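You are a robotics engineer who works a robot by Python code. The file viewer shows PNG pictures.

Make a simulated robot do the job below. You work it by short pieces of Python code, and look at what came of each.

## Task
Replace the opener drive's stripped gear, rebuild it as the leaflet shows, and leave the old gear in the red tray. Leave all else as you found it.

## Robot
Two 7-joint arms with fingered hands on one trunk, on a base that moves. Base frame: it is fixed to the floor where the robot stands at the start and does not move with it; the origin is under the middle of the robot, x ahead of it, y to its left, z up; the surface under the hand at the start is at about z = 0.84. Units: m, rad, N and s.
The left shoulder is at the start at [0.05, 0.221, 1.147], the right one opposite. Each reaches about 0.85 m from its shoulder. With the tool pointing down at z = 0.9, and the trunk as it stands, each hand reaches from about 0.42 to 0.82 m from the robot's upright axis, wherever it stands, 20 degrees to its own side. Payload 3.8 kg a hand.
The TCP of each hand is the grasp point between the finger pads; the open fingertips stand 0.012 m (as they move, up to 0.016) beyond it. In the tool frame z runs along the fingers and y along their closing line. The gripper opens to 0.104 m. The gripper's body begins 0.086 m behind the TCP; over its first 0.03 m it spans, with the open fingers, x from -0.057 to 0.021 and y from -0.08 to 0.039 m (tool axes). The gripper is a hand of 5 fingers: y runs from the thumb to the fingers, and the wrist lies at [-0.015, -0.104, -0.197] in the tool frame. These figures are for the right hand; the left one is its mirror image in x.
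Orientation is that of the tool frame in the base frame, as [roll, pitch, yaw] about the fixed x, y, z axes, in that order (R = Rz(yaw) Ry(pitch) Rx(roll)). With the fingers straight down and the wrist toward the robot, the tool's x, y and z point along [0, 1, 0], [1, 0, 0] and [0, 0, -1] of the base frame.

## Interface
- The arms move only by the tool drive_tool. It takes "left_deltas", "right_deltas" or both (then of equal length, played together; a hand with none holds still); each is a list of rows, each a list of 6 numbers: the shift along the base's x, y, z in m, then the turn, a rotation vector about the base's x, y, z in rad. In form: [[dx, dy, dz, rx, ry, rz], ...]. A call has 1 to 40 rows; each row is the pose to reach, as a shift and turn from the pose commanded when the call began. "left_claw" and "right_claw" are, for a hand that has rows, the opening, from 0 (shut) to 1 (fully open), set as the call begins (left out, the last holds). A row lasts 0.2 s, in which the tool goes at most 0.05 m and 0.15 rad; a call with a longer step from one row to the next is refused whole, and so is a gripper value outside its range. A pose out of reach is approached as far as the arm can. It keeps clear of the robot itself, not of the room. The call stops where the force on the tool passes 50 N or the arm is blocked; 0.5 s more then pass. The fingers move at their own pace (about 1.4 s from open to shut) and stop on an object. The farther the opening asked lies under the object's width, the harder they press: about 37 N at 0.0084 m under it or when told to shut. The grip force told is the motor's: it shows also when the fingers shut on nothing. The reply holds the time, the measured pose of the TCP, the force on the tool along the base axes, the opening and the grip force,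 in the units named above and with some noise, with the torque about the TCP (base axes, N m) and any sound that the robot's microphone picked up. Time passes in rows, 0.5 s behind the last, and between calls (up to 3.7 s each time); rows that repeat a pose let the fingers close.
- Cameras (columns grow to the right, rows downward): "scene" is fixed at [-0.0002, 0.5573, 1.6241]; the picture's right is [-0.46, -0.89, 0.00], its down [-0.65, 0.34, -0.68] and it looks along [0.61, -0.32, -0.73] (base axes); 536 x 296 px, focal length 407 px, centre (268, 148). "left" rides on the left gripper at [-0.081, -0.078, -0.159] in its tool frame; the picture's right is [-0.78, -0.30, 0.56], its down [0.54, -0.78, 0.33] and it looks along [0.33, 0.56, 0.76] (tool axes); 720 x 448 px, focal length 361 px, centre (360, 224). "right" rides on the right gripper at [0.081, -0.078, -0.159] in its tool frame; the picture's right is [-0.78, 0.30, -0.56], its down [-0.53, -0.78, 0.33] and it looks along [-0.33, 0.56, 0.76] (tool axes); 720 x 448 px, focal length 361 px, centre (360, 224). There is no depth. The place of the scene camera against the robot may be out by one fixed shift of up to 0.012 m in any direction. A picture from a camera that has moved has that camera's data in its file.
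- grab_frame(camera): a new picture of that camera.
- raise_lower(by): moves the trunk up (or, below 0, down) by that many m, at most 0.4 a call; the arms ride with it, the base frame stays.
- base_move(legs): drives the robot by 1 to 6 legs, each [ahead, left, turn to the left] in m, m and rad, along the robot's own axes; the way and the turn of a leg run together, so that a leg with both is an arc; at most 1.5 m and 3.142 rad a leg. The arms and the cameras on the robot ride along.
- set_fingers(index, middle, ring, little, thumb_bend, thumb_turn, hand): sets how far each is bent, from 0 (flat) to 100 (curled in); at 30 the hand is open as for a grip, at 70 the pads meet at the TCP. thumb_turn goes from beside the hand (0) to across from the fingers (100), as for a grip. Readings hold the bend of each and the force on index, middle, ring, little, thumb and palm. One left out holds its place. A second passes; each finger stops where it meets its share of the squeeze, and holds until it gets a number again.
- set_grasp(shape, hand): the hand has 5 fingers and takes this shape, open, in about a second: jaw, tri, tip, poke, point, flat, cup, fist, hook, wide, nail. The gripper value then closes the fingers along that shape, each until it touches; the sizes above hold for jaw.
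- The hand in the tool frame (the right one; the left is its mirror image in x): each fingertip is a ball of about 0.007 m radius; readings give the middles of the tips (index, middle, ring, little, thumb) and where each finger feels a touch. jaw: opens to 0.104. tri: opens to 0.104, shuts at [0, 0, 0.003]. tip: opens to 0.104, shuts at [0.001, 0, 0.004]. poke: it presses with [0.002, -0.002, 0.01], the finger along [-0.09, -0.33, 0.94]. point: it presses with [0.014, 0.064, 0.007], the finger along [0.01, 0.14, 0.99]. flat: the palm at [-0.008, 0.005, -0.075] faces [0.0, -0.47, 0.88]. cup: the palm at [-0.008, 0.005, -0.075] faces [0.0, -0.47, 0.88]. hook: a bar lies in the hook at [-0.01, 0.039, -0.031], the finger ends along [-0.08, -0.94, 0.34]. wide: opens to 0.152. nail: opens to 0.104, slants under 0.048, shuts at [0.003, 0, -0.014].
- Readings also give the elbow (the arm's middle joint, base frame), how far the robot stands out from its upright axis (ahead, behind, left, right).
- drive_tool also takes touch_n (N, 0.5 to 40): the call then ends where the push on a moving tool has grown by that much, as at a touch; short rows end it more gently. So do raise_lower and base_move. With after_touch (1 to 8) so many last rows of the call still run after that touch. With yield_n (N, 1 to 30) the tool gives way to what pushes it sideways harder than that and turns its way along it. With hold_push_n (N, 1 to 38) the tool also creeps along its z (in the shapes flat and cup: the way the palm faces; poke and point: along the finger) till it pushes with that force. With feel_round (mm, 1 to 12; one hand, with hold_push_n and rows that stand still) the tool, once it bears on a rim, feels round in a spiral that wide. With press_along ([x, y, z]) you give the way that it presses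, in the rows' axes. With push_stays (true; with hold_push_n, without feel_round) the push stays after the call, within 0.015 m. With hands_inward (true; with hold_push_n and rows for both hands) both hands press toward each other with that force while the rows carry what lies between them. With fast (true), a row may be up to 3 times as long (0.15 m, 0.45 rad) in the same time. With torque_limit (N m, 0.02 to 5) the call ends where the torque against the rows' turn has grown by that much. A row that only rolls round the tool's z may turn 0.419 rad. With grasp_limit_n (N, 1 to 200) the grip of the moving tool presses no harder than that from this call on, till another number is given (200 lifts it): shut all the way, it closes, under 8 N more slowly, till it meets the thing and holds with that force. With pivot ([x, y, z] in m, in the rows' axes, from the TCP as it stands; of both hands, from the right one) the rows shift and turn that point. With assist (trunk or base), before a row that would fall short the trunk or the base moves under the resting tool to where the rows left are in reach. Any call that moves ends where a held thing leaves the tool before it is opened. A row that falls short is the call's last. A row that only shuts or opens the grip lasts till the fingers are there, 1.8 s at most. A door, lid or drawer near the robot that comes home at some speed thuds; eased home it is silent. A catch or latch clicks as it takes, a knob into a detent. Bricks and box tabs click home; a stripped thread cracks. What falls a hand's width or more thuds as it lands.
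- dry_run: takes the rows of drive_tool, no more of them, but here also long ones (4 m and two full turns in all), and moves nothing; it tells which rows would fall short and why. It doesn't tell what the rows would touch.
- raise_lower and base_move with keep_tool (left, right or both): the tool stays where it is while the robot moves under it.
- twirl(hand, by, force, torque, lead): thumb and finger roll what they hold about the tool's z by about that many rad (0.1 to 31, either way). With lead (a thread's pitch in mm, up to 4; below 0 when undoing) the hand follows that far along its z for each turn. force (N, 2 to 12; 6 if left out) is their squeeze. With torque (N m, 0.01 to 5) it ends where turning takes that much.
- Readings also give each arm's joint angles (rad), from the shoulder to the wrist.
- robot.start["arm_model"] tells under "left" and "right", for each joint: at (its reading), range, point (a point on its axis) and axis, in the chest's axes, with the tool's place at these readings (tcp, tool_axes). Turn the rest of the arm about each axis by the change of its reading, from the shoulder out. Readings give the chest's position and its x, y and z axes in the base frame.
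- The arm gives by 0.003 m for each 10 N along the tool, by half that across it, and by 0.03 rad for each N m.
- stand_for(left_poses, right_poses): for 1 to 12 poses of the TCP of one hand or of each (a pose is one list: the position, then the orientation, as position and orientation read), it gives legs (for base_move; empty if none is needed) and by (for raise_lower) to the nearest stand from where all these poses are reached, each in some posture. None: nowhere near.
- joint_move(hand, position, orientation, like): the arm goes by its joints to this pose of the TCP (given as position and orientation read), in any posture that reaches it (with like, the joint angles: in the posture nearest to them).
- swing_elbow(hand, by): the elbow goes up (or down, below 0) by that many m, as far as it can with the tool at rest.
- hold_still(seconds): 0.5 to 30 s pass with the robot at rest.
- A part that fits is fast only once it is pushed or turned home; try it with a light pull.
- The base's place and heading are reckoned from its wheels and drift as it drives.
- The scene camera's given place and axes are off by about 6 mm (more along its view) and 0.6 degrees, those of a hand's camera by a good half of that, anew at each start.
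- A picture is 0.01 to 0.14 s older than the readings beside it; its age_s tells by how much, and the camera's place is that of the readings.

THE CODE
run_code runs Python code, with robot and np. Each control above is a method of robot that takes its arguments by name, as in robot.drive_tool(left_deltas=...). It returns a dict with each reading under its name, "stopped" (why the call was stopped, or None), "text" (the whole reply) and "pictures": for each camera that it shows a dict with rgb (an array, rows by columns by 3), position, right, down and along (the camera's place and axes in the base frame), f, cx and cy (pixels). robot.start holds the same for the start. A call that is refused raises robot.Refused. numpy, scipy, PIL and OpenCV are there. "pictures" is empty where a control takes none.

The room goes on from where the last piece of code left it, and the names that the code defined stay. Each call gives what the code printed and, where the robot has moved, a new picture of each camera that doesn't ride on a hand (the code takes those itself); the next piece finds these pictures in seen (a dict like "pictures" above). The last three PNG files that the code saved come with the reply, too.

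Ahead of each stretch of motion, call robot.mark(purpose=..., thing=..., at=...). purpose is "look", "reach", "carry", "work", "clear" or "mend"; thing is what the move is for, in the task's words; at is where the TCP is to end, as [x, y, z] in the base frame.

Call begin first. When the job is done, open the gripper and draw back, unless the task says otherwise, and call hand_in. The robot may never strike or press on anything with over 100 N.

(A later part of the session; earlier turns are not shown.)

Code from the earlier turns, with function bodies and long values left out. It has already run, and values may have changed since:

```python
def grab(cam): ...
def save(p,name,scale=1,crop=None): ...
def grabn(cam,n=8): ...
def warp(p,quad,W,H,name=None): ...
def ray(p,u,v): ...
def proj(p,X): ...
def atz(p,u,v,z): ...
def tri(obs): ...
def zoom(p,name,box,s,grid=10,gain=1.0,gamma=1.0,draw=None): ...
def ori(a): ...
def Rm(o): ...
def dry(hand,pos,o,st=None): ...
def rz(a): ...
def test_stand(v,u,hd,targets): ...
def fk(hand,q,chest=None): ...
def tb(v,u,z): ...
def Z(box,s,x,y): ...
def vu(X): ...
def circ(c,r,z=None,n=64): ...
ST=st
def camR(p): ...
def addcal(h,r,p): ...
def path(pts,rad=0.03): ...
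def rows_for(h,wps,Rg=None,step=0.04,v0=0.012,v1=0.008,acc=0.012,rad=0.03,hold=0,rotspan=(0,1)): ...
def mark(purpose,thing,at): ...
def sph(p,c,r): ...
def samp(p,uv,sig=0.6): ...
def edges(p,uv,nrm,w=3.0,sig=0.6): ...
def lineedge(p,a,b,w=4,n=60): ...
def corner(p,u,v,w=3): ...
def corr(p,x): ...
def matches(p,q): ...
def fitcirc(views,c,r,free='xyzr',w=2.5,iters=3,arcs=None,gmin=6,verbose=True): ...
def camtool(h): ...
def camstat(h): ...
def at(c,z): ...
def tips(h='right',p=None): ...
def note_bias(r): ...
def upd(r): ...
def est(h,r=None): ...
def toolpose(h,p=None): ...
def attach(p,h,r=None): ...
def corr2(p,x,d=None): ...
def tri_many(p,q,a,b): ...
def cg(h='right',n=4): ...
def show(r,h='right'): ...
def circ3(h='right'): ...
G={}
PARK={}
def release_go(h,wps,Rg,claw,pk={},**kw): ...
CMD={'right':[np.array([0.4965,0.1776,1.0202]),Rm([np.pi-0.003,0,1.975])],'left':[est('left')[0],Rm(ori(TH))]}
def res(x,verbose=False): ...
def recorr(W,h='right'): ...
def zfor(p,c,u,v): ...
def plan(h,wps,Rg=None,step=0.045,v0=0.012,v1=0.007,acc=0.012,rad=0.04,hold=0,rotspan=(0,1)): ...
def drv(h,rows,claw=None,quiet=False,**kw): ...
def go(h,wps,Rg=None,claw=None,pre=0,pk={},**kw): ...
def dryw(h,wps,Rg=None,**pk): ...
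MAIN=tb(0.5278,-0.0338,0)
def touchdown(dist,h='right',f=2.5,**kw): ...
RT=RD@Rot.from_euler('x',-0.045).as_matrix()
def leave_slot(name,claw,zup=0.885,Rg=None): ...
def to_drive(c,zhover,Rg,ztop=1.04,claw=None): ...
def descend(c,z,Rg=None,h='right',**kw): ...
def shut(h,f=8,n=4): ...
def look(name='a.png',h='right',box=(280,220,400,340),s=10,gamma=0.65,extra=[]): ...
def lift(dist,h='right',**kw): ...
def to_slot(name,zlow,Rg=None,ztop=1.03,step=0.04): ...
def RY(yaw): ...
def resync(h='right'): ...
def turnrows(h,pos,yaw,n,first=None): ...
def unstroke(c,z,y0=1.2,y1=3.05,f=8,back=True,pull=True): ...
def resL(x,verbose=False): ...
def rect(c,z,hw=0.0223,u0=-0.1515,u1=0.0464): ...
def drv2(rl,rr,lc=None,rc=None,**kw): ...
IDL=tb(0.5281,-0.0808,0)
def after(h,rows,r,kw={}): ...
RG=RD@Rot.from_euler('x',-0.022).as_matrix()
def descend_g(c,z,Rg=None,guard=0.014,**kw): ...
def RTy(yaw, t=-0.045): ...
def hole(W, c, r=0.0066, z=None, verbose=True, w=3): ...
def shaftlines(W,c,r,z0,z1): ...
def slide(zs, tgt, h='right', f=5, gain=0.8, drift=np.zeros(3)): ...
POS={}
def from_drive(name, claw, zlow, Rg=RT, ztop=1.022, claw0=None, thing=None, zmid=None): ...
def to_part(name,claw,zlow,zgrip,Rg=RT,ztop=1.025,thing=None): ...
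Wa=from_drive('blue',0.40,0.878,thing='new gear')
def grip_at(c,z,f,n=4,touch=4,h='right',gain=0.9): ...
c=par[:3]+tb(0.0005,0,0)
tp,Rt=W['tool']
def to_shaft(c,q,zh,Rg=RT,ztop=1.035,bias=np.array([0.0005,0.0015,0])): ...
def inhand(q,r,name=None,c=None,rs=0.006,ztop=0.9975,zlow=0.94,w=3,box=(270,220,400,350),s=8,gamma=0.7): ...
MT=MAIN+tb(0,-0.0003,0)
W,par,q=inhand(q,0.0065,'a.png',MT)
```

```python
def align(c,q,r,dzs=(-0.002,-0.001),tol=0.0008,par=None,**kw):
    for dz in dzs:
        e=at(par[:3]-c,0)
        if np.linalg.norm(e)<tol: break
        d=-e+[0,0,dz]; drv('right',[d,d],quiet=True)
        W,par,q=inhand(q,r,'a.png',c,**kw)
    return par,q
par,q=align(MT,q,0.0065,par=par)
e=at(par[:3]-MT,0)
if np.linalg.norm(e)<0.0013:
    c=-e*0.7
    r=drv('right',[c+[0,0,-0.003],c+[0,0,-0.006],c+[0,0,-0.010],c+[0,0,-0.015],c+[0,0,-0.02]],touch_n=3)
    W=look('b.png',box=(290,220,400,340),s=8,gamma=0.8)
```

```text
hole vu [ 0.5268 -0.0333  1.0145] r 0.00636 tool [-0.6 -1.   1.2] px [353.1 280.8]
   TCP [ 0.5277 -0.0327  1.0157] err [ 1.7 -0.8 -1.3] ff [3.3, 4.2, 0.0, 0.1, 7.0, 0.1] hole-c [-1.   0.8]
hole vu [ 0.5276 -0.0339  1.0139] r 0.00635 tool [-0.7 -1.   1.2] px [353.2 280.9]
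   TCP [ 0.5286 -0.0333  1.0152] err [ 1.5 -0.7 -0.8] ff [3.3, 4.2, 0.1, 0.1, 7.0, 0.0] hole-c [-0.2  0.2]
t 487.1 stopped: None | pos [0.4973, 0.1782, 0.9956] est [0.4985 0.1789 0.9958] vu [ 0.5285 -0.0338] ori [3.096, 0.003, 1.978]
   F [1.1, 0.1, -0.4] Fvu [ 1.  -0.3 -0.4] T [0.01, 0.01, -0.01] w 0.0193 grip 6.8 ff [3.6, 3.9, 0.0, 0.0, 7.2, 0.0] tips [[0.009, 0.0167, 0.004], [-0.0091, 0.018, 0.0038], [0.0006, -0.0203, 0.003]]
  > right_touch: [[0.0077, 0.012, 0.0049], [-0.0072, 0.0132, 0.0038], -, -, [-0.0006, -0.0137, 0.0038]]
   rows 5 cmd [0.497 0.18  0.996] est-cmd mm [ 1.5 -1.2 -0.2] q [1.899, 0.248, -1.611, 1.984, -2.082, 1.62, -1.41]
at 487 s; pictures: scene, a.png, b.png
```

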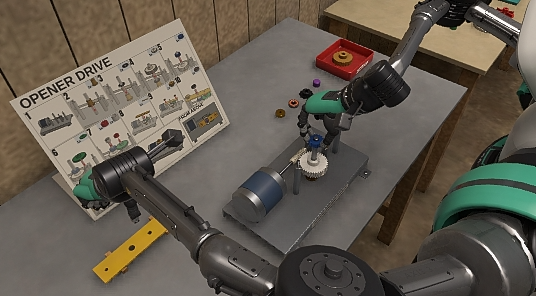

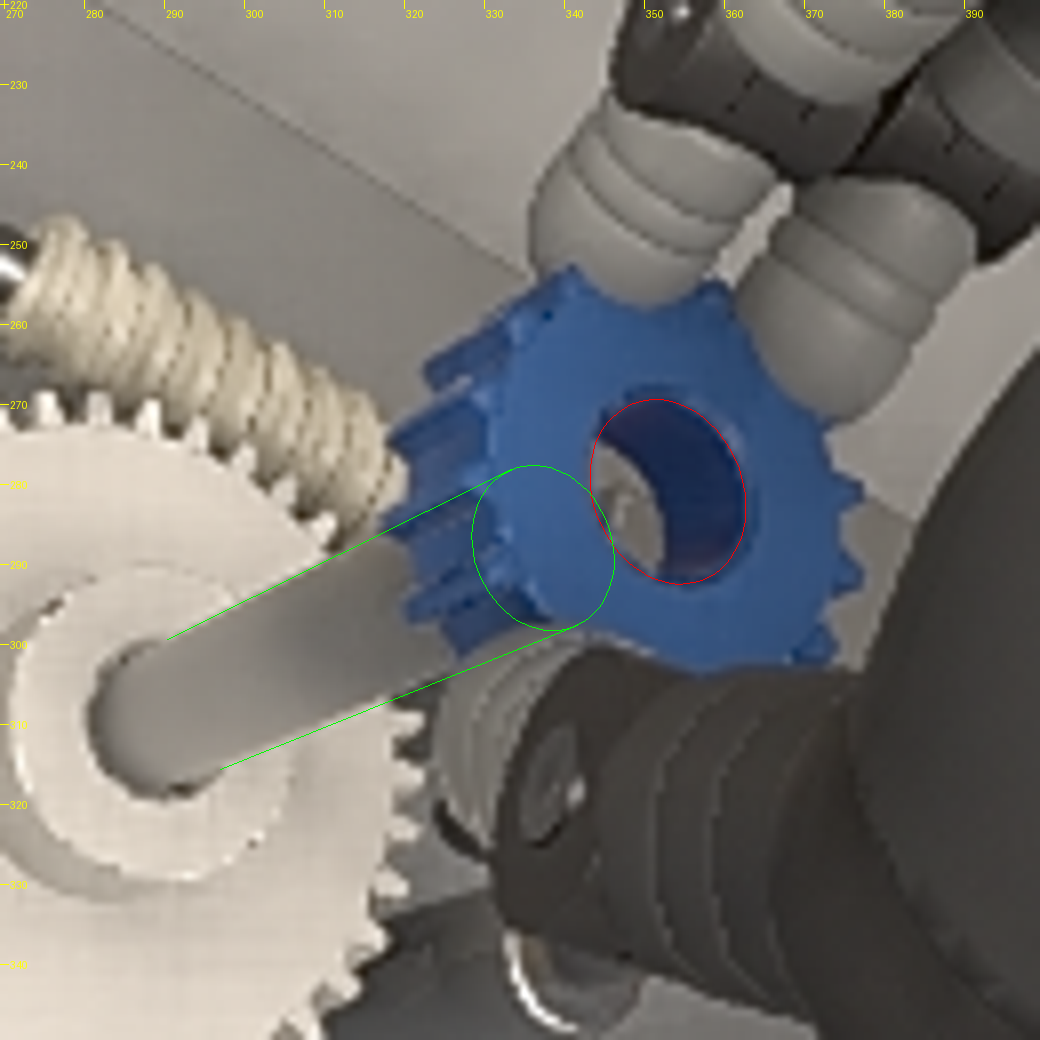

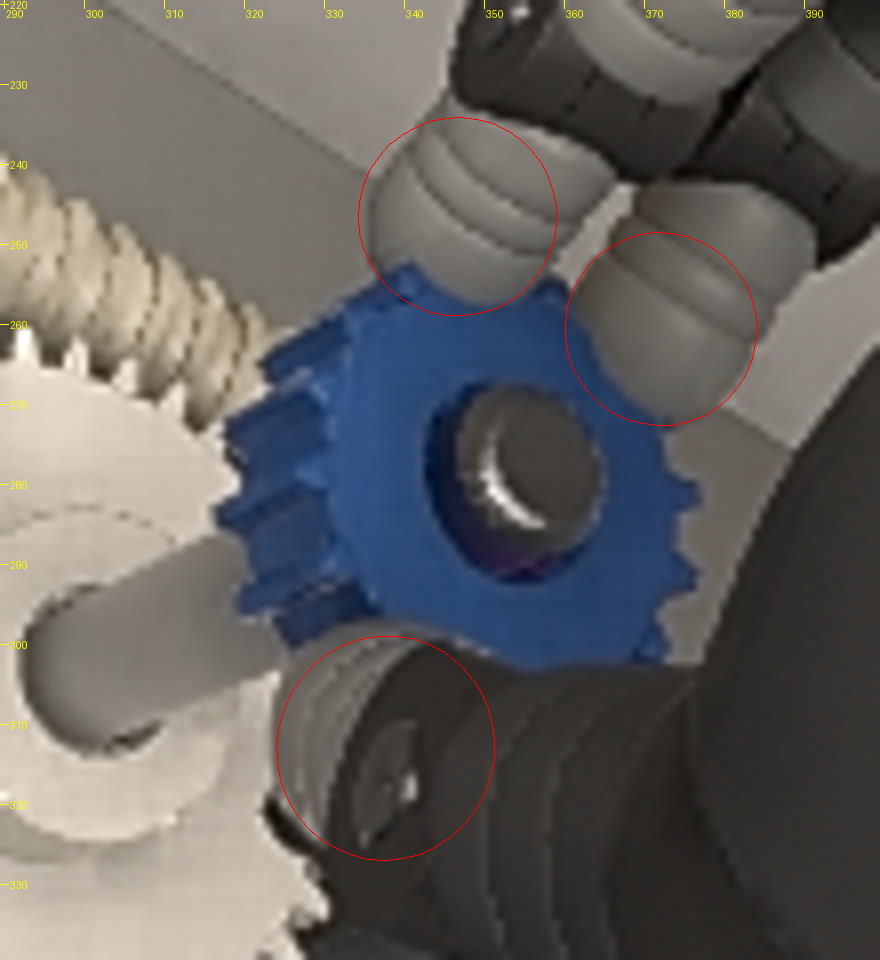

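```python
tgt=MAIN+tb(0.0011,0.0001,0)
r=slide([0.966,0.940],tgt,f=4)
W=look('a.png',box=(260,200,420,360),s=6,gamma=0.8)
G['blue2']['seated']=W
```

```text
t 488.7 [ 0.5286 -0.0335  0.9657] F [ 0.4  0.8 -0.4] T [0.02, 0.02, 0.02] ff [3.6, 3.0, 0.0, 0.1, 6.8, 0.0] err [ 1.2 -1.  -0.6]  []
t 490.6 [ 0.5282 -0.0336  0.9436] F [-0.1  1.5  1.7] T [0.01, 0.04, -0.02] ff [3.3, 4.5, 0.0, 0.0, 7.4, 0.1] err [ 0.6 -1.2  0. ] STOP []
at 491 s; pictures: scene, a.png
```

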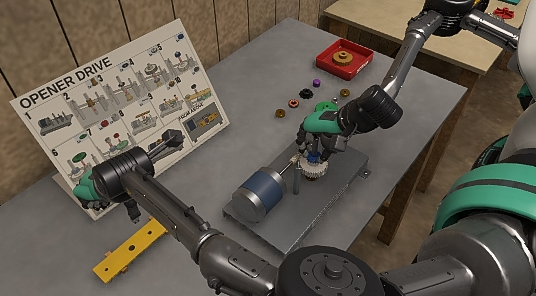

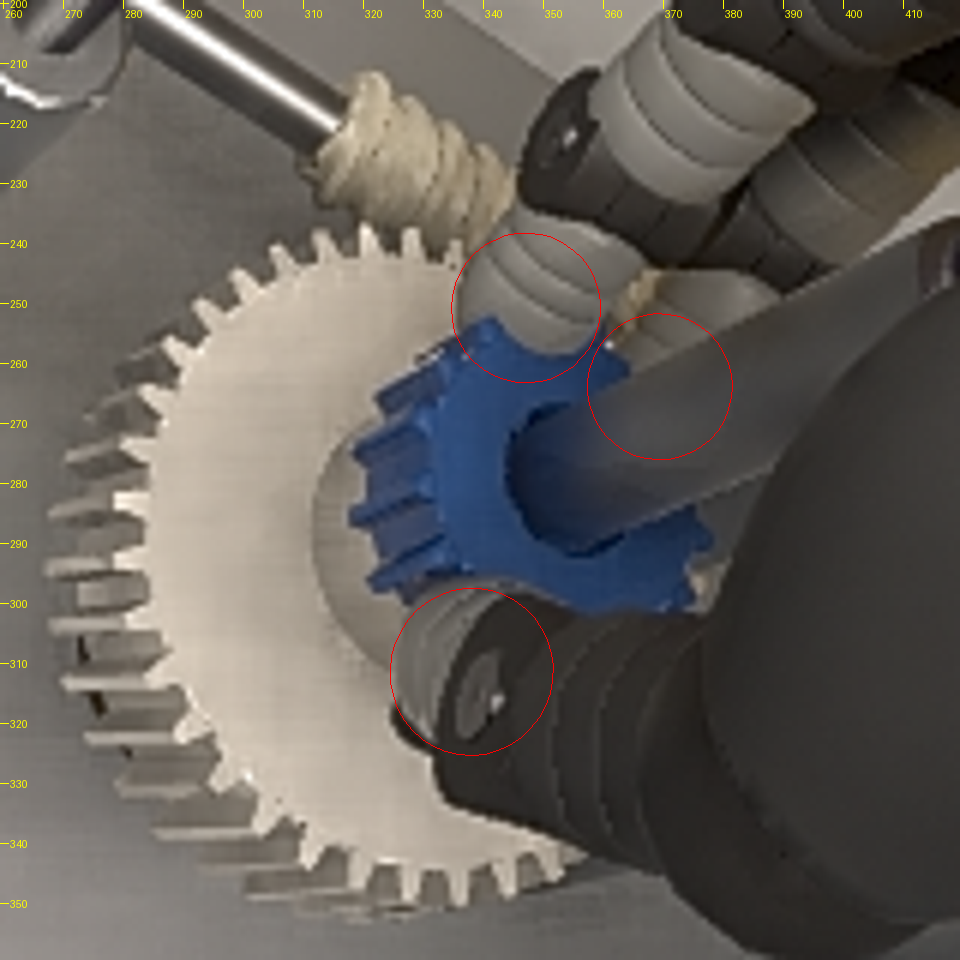

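```python
Wa=from_drive('green',0.45,0.885,thing='blue pinion')
zoom(Wa,'a.png',(200,220,380,380),6,gamma=0.8)
to_part('green',0.76,0.884,0.8585,Rg=RG,thing='green gear')
W=look('b.png',box=(250,180,420,380),s=5,gamma=0.8,extra=[(circ(POS['green'],0.0045),(0,255,0))])
par,q=hole(W,POS['green'],r=0.0044,z=0.8675)
```

```text
t 495.8 stopped: None | pos [0.6906, 0.0064, 0.8831] est [0.6916 0.0062 0.8835] vu [ 0.6371 -0.269 ] ori [3.121, 0.0, 1.983]
   F [0.8, 0.0, 0.1] Fvu [ 0.7 -0.3  0.1] T [0.01, 0.01, -0.03] w 0.0795 grip 0.2 ff [0.0, 0.0, 0.0, 0.1, 0.0, 0.0] tips [[0.0091, 0.046, 0.0037], [-0.0088, 0.0463, 0.0041], [0.0004, -0.0466, 0.0031]]
   rows 10 cmd [0.6912 0.007  0.884 ] est-cmd mm [ 0.3 -0.8 -0.5] q [1.676, 0.944, -1.745, 1.998, -2.316, 1.122, -1.874]
hole vu [ 0.6383 -0.2683  0.8675] r 0.00434 tool [ 0.7  0.8 16. ] px [338.3 282.4]
at 496 s; pictures: scene, a.png, b.png
```

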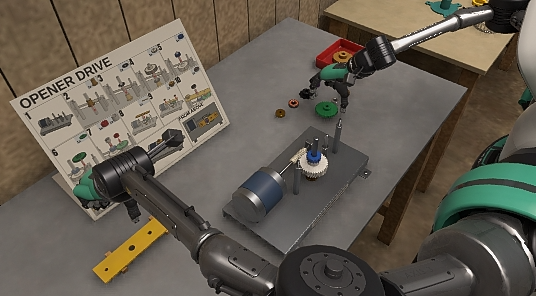

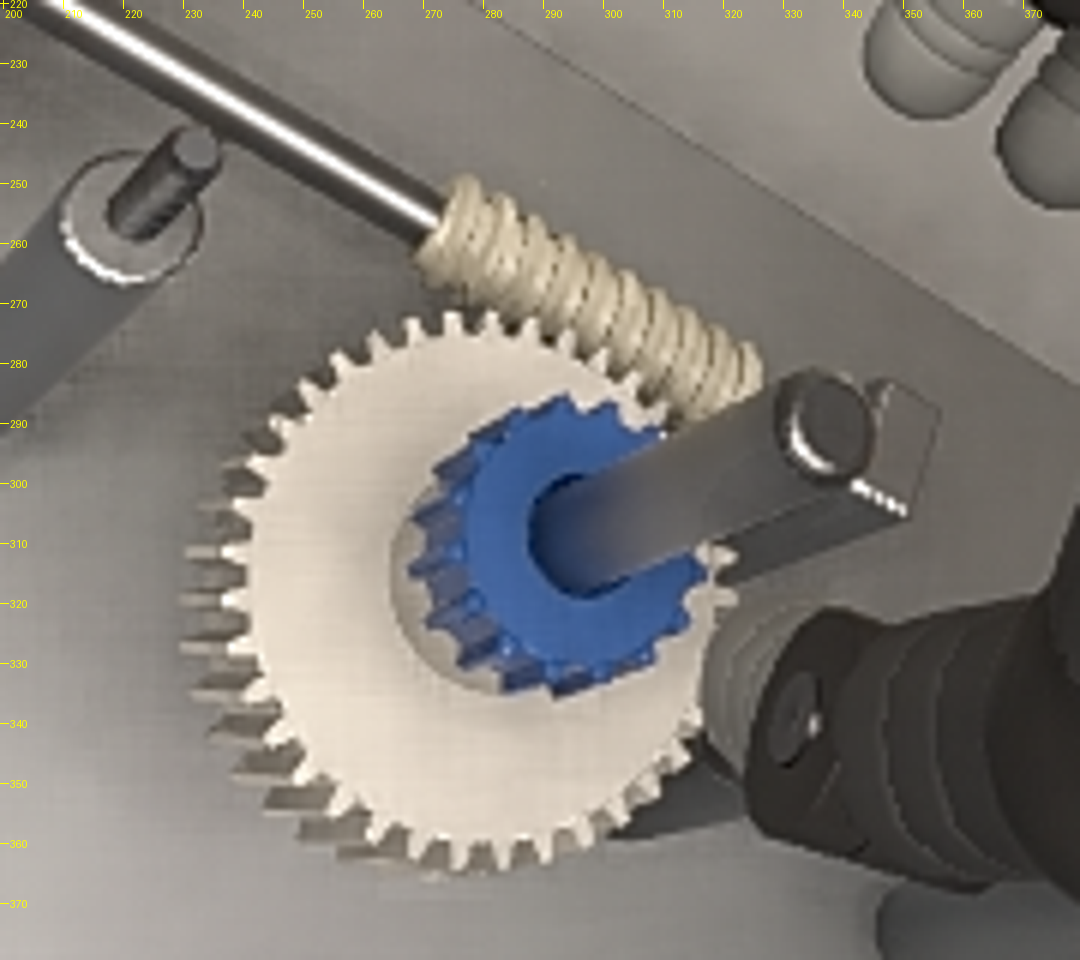

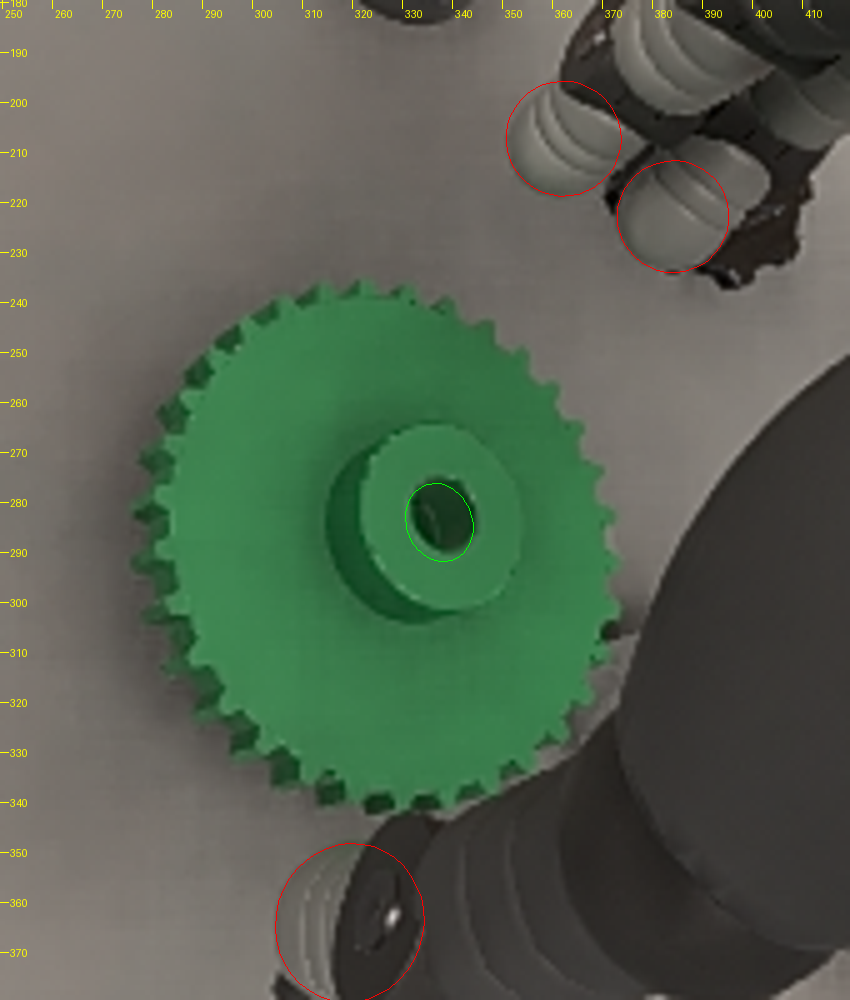

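```python
c=(par[:3]+POS['green'])/2+tb(0.0004,-0.0002,0)
r=grip_at(c,0.8586,8)
W=look('a.png',box=(260,190,430,370),s=6,gamma=0.8); tp,Rt=W['tool']
par,q=hole(W,at(c,0.8675),r=0.0044,z=0.8675,w=4)
G['green2']={'p':tp,'W':W,'q':q}
zoom(G['green']['W'],'b.png',(260,190,430,370),6,gamma=0.8)
```

```text
down [ 0.6381 -0.2686  0.8592] None [-0.1, 0.2, -0.3]
grip t 499.7 [ 0.6384 -0.2684  0.8594] ff [3.9, 3.5, 0.0, 0.0, 7.3, 0.0] w 0.0512 F [0.03, -0.08, -0.19] touch [[0.0076, 0.0275, 0.0047], [-0.0066, 0.0258, 0.004], None, None, [0.0018, -0.0312, 0.0029]]
hole vu [ 0.6371 -0.2672  0.8675] r 0.00443 tool [ 1.2 -1.1 -8.1] px [360.  275.6]
at 500 s; pictures: scene, a.png, b.png
```

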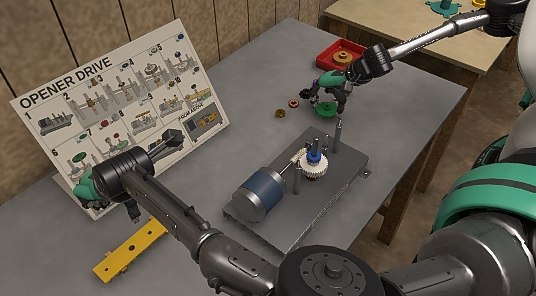

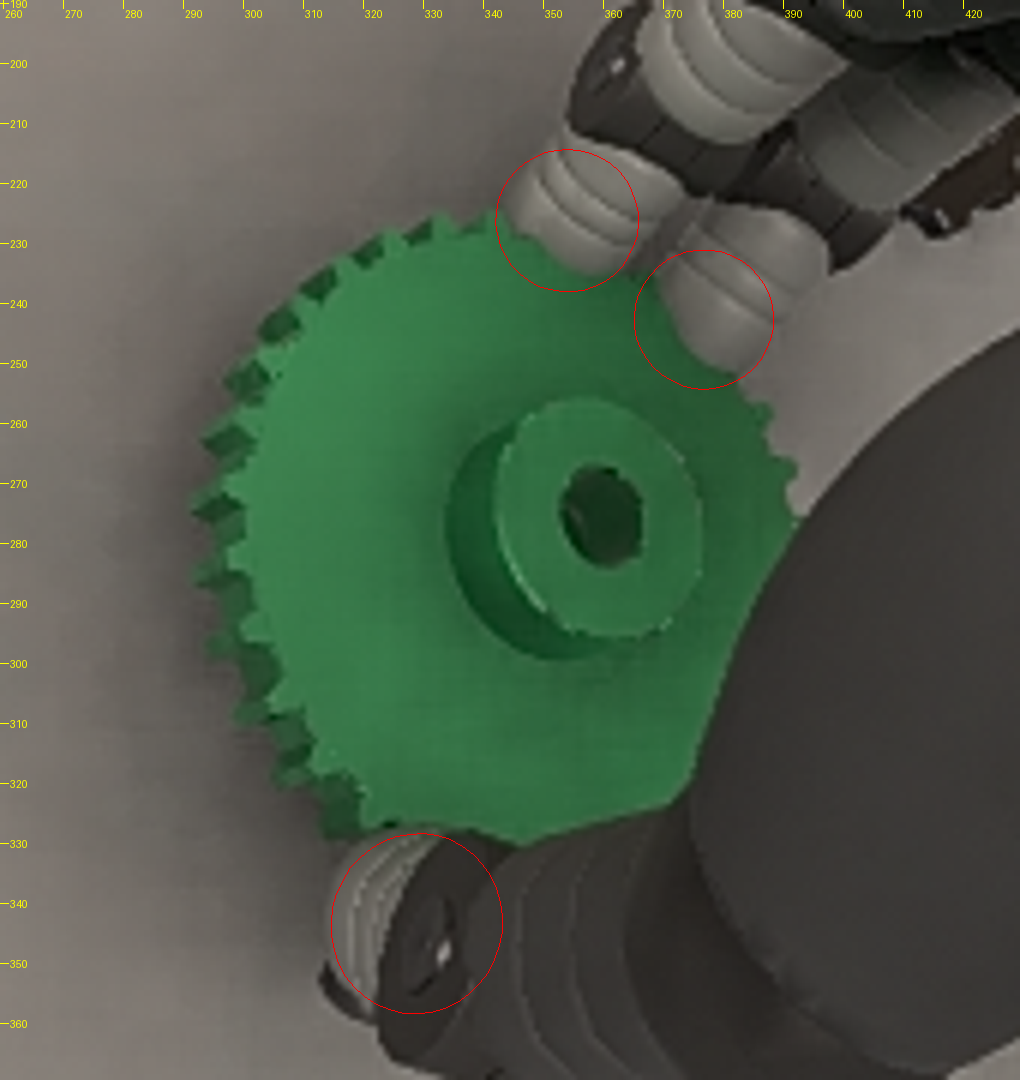

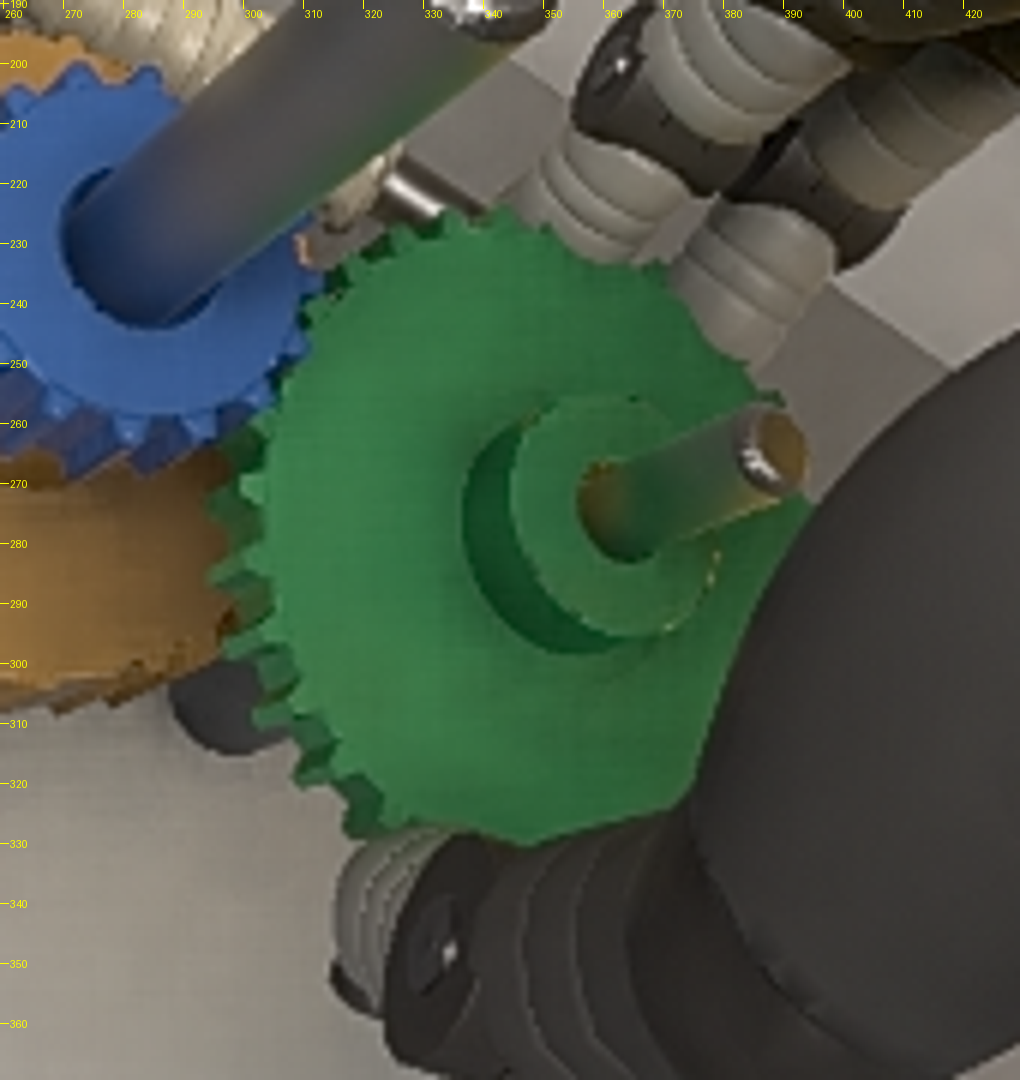

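```python
Vg=G['green']['W']; print(vu(atz(Vg,362.3,274.6,0.9475)), vu(Vg['tool'][0]), vu(atz(Vg,388.2,264.3,0.968)))
IT=IDL+tb(0,-0.0002,0)
mark('carry','green gear',at(IDL,0.939))
to_shaft(IT,q,0.985,Rg=RG,ztop=1.02,bias=np.array([-0.0012,0.0012,0]))
W,par,q=inhand(q,0.0044,'a.png',IT,rs=0.004,ztop=0.968,zlow=0.93,box=(240,190,430,370),s=6)
zoom(W,'a.png',(220,190,430,380),6,gamma=0.7,draw=[(circ(par[:3],par[3]),(255,0,0)),(circ(IT,0.004,0.968),(0,255,0))]+shaftlines(W,MAIN,0.006,0.944,0.9975)+[(circ(MAIN,0.006,0.9965),(0,255,255)),(circ(MAIN,0.0065,0.943),(0,255,255))]+shaftlines(W,IT,0.007,0.8655,0.9325)+[(circ(IT,0.007,0.8655),(0,255,0))])
```

```text
[ 0.5277 -0.081   0.9475] [ 0.5279 -0.0811  0.9392] [ 0.5281 -0.0819  0.968 ]
hole vu [ 0.5283 -0.0811  0.9943] r 0.00437 tool [ 1.2 -1.1 -8.1] px [360.  275.5]
   TCP [ 0.5295 -0.0823  0.9862] err [ 1.4 -1.2  1.2] ff [3.9, 3.4, 0.0, 0.1, 7.1, 0.0] hole-c [ 0.2 -0.1]
at 502 s; pictures: scene, a.png
```

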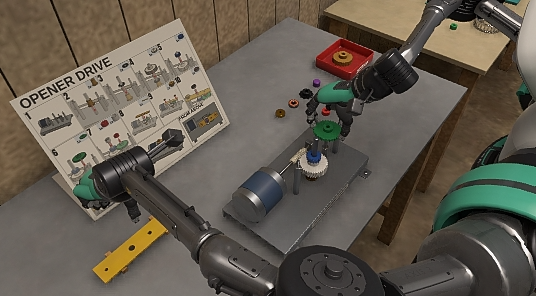

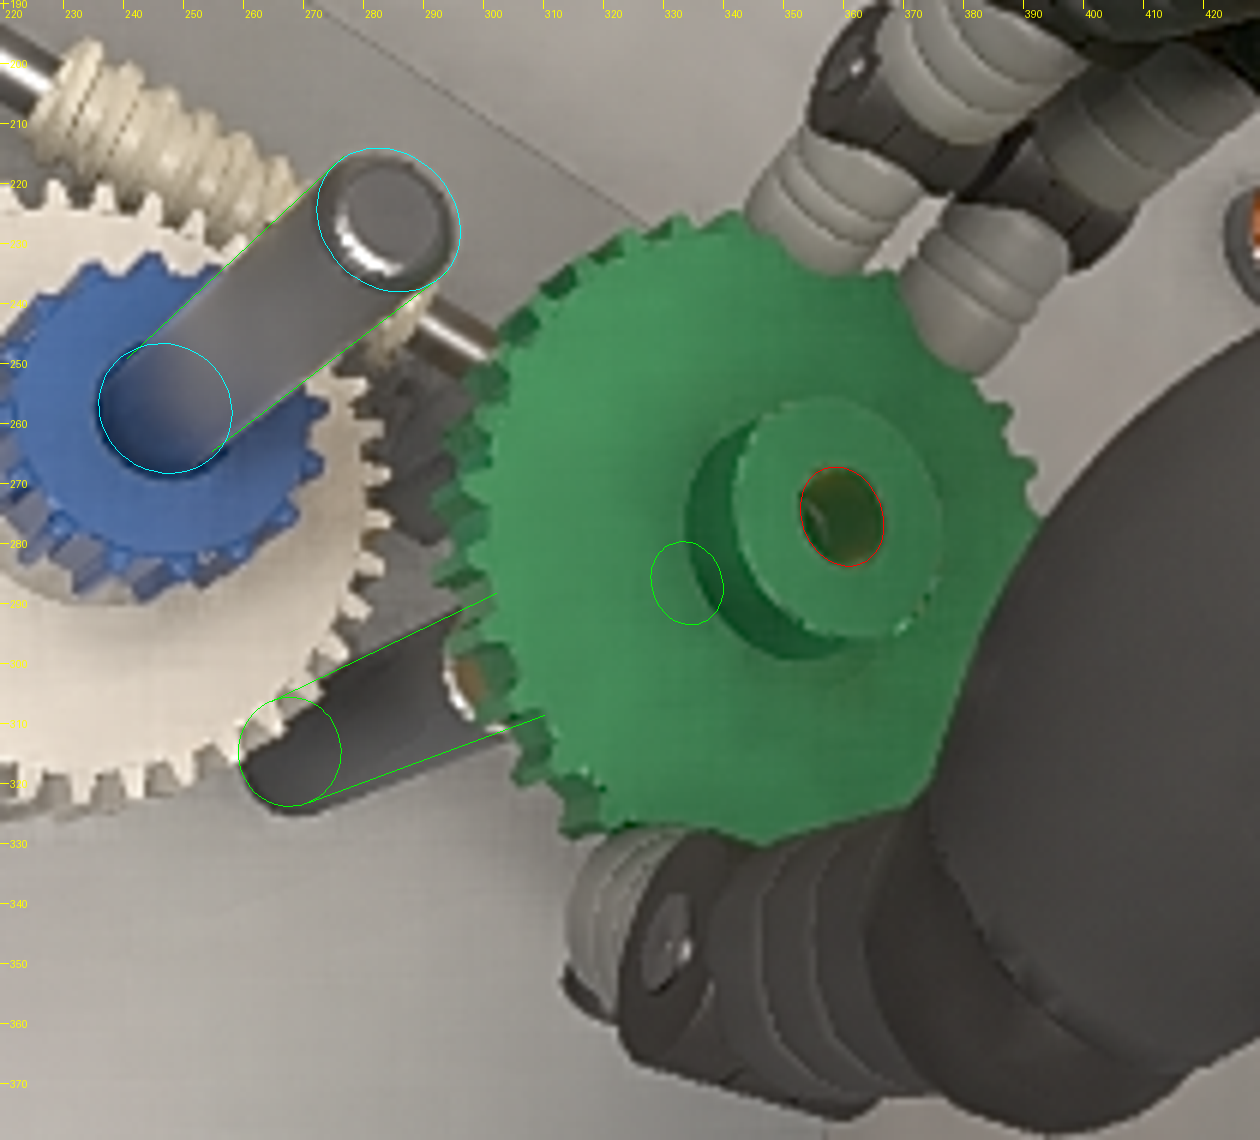

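```python
c=tb(-0.0006,-0.0001,0)
r=drv('right',[c+[0,0,-0.005],c+[0,0,-0.009],c+[0,0,-0.012],c+[0,0,-0.015],c+[0,0,-0.02],c+[0,0,-0.025]],touch_n=3)
if not r['stopped']:
    tgt=IT+tb(0.0009,-0.0012,0)
    r=slide([0.935],tgt,f=4)
W=look('a.png',box=(240,190,430,370),s=6,gamma=0.8)
```

```text
t 504.1 stopped: None | pos [0.5162, 0.1339, 0.9612] est [0.5165 0.1348 0.9611] vu [ 0.5275 -0.0814] ori [3.121, 0.0, 1.983]
   F [0.1, 0.6, 0.3] Fvu [0.3 0.5 0.3] T [0.01, 0.0, -0.05] w 0.0512 grip 8.1 ff [4.3, 3.6, 0.0, 0.1, 6.9, 0.0] tips [[0.0092, 0.0314, 0.0044], [-0.0086, 0.0308, 0.0044], [-0.0006, -0.036, 0.0031]]
  > right_touch: [[0.0086, 0.026, 0.0042], [-0.0066, 0.0258, 0.0038], -, -, [0.0008, -0.0312, 0.0031]]
   rows 6 cmd [0.5168 0.1357 0.96  ] est-cmd mm [-0.3 -0.9  1.1] q [1.857, 0.419, -1.672, 2.117, -2.138, 1.557, -1.419]
t 506.0 [ 0.5291 -0.0817  0.9403] F [-0.3  0.7  0.7] T [0.03, 0.04, -0.03] ff [4.1, 3.5, 0.0, 0.0, 7.5, 0.1] err [-0.1 -0.4  0. ] STOP []
at 506 s; pictures: scene, a.png
```

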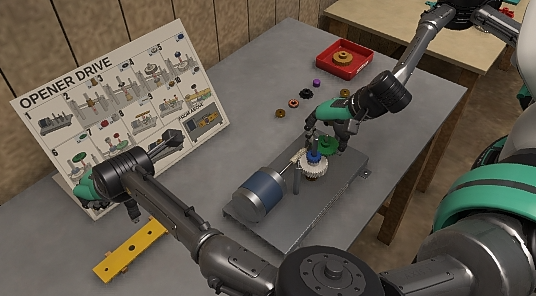

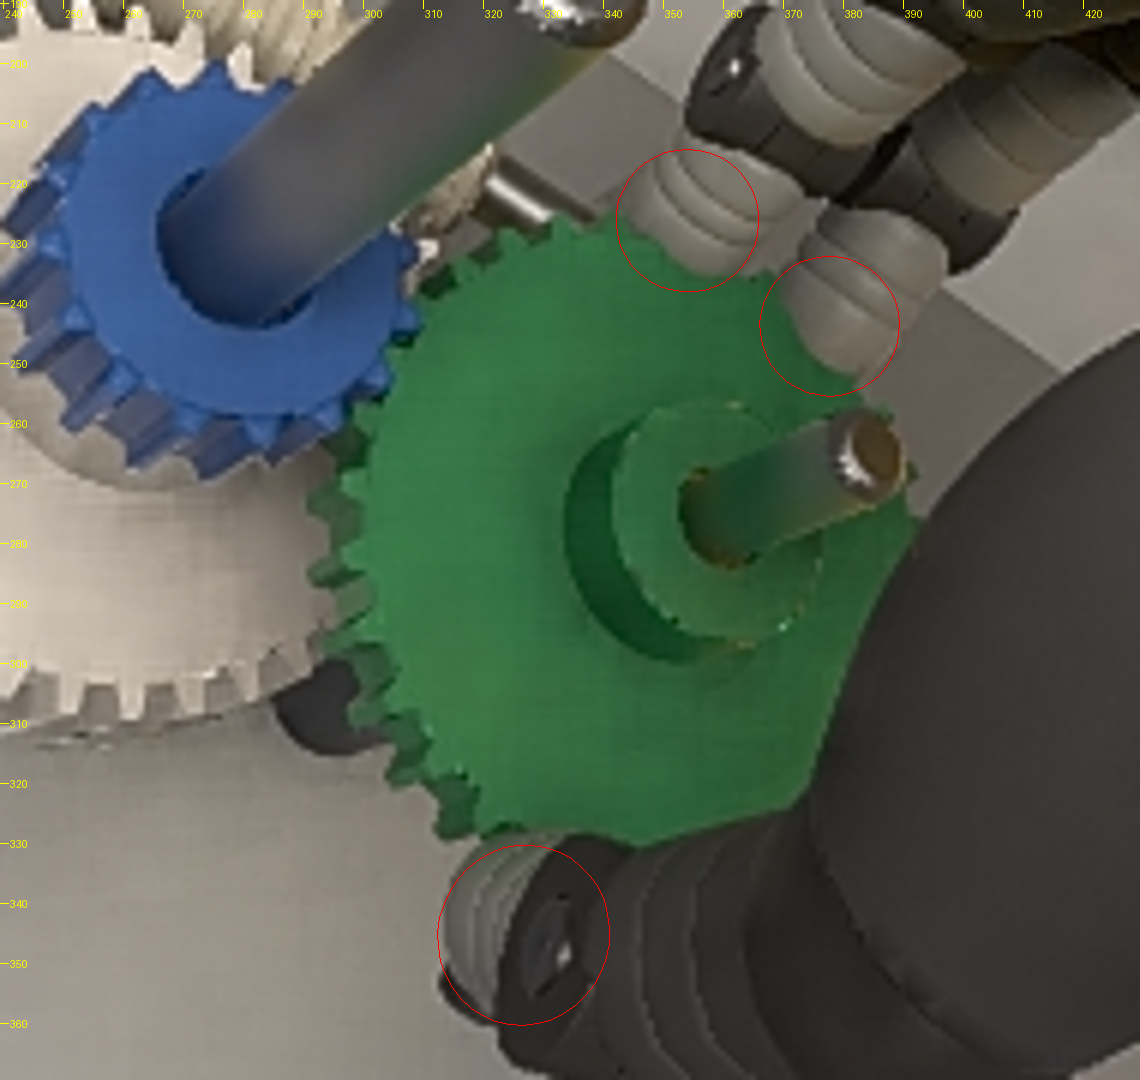

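```python
Wa=from_drive('grey',0.76,0.885,ztop=1.008,thing='green gear')
zoom(Wa,'a.png',(200,200,400,380),5,gamma=0.8)
to_part('grey',0.40,0.879,0.8548,Rg=RT,ztop=1.01,thing='grey spacer')
W=look('b.png',box=(270,220,400,350),s=8,gamma=0.8,extra=[(circ(POS['grey'],0.007),(0,255,0))])
par,q=hole(W,POS['grey'],r=0.007,z=0.856)
```

```text
t 510.8 stopped: None | pos [0.714, -0.0371, 0.8775] est [ 0.7138 -0.036   0.8762] vu [ 0.6408 -0.3165] ori [3.1, 0.002, 1.977]
   F [0.0, 0.6, -0.3] Fvu [ 0.2  0.6 -0.3] T [0.01, 0.0, -0.01] w 0.0416 grip 0.2 ff [0.0, 0.0, 0.0, 0.0, 0.1, 0.0] tips [[0.0081, 0.0287, 0.0045], [-0.0089, 0.0284, 0.0047], [-0.0003, -0.0286, 0.0033]]
   rows 10 cmd [ 0.7141 -0.0375  0.879 ] est-cmd mm [-0.3  1.5 -2.8] q [1.682, 1.068, -1.777, 2.004, -2.328, 1.028, -1.944]
hole vu [ 0.6405 -0.3176  0.856 ] r 0.00701 tool [-1.1 -1.2 20.2] px [336.  288.4]
at 511 s; pictures: scene, a.png, b.png
```

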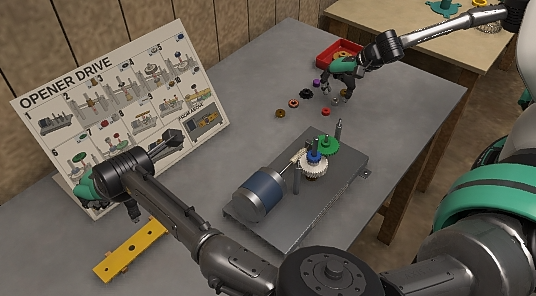

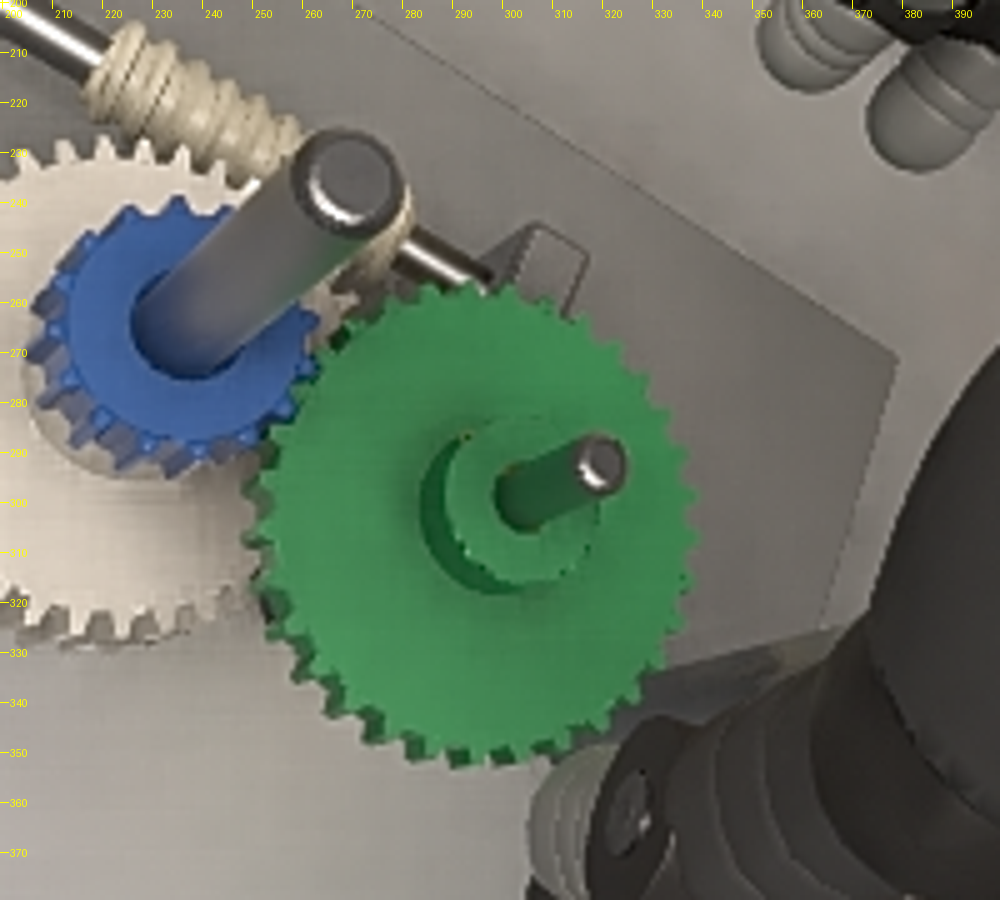

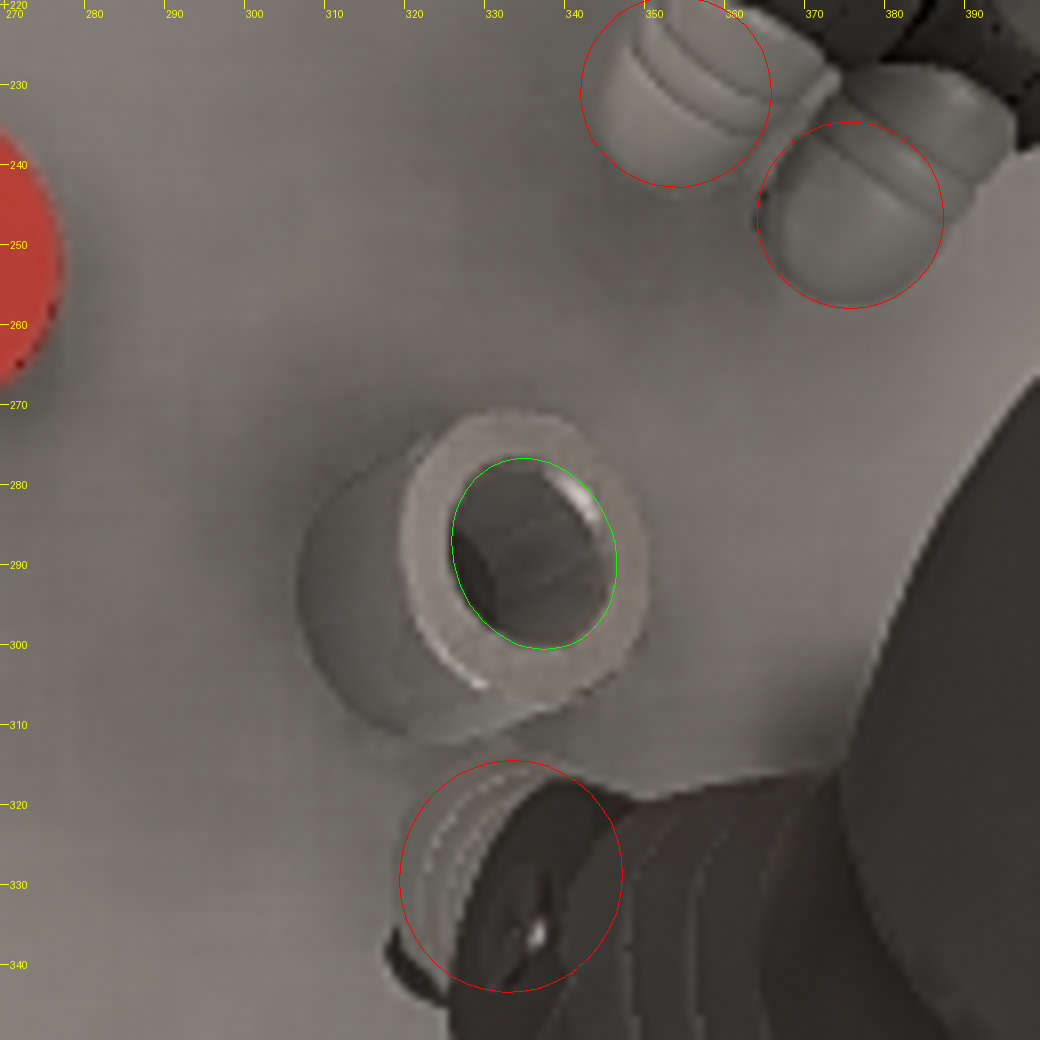

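```python
c=par[:3]+tb(0.0012,0,0)
r=grip_at(c,0.8548,7)
W=look('a.png',box=(290,220,400,340),s=8,gamma=0.8); tp,Rt=W['tool']
par,q=hole(W,at(par,0.856),r=0.007,z=0.856,w=3)
G['grey2']={'p':tp,'W':W,'q':q}
zoom(W,'a.png',(290,220,400,340),8,gamma=0.8,draw=[(circ(par[:3],par[3]),(255,0,0)),(circ(par[:3],0.0107,0.841),(0,255,0)),(circ(par[:3],0.0107,0.856),(0,255,0))])
```

```text
down [ 0.6417 -0.3173  0.8547] None [0.0, 0.3, 1.0]
grip t 514.5 [ 0.641  -0.3179  0.8547] ff [3.6, 3.3, 0.0, 0.1, 6.6, 0.0] w 0.0128 F [-0.08, 0.13, 0.07] touch [[0.0064, 0.009, 0.0045], [-0.0055, 0.01, 0.0043], None, None, [-0.001, -0.0095, 0.0029]]
hole vu [ 0.6414 -0.3185  0.856 ] r 0.0065 tool [-0.6  0.4 -1.3] px [356.4 277.6]
at 515 s; pictures: scene, a.png
```

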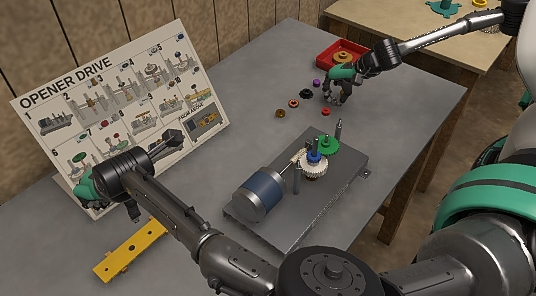

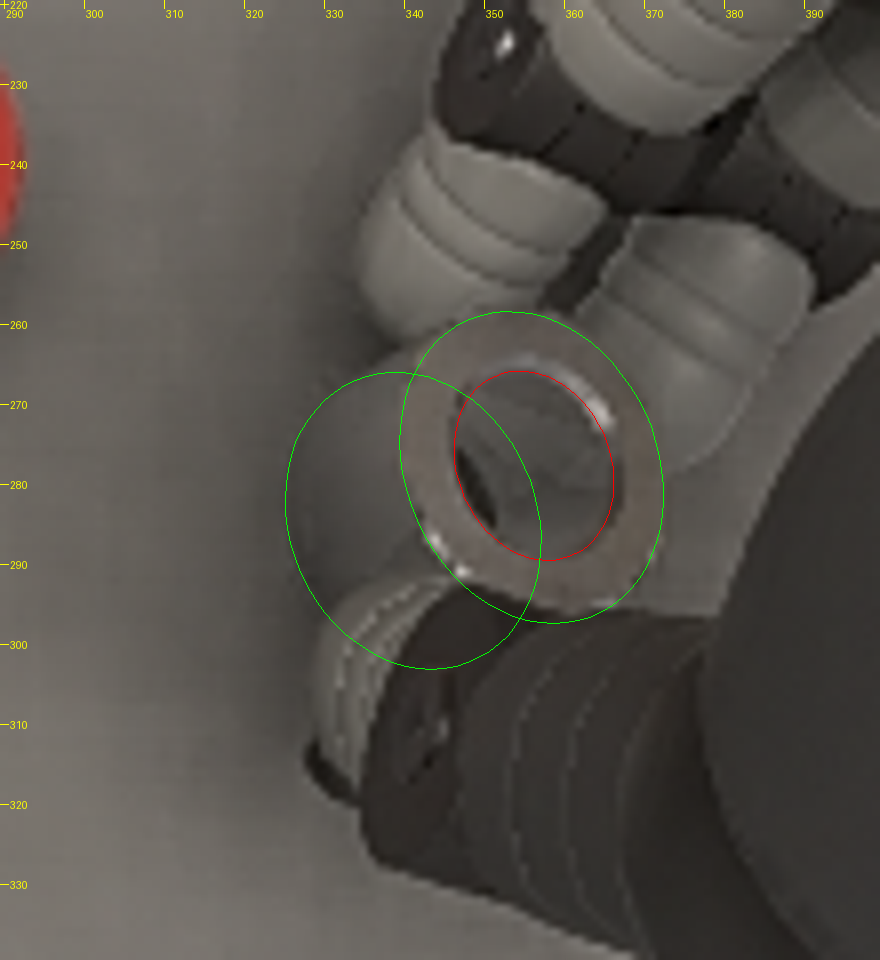

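```python
mark('carry','grey spacer',at(MAIN,0.957))
to_shaft(MT,q,1.021,bias=np.array([-0.0015,0.0013,0]))
W,par,q=inhand(q,0.0066,'a.png',MT)
par,q=align(MT,q,0.0066,par=par,tol=0.0012)
def feed(c,par,gap,depth,f=3,gain=0.7):
    e=at(par[:3]-c,0); cc=-e*gain; zs=[]
    z=0
    while z<gap+depth-1e-6:
        z+= 0.003 if (gap-0.0045<z<gap+0.003) else 0.005
        zs.append(min(z,gap+depth))
    return drv('right',[cc+[0,0,-z] for z in zs],touch_n=f)
if np.linalg.norm(at(par[:3]-MT,0))<0.0013:
    r=feed(MT,par,par[2]-0.015-0.9975,0.015)
    W=look('b.png',box=(290,220,400,340),s=8,gamma=0.8)
```

```text
hole vu [ 0.5275 -0.0348  1.0207] r 0.00647 tool [-0.1  0.6 -1.3] px [355.8 276.8]
   TCP [ 0.527  -0.0347  1.0194] err [ 1.6 -2.6 -1.6] ff [3.9, 3.3, 0.0, 0.0, 6.2, 0.0] hole-c [-0.3 -0.7]
t 519.4 stopped: None | pos [0.4968, 0.1798, 0.998] est [0.4967 0.1785 0.9959] vu [ 0.5267 -0.0335] ori [3.092, 0.001, 1.985]
   F [0.0, -0.1, -0.7] Fvu [-0.  -0.1 -0.7] T [-0.02, -0.01, 0.02] w 0.0125 grip 7.3 ff [4.0, 3.1, 0.0, 0.0, 6.4, 0.1] tips [[0.0092, 0.0128, 0.0033], [-0.0084, 0.0141, 0.0036], [0.0005, -0.0161, 0.003]]
  > right_touch: [[0.0062, 0.009, 0.0036], [-0.0068, 0.0095, 0.0048], -, -, [-0.001, -0.0098, 0.0028]]
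   rows 6 cmd [0.4958 0.1806 0.9978] est-cmd mm [ 0.9 -2.1 -1.9] q [1.902, 0.25, -1.616, 1.988, -2.08, 1.609, -1.407]
at 519 s; pictures: scene, a.png, b.png
```

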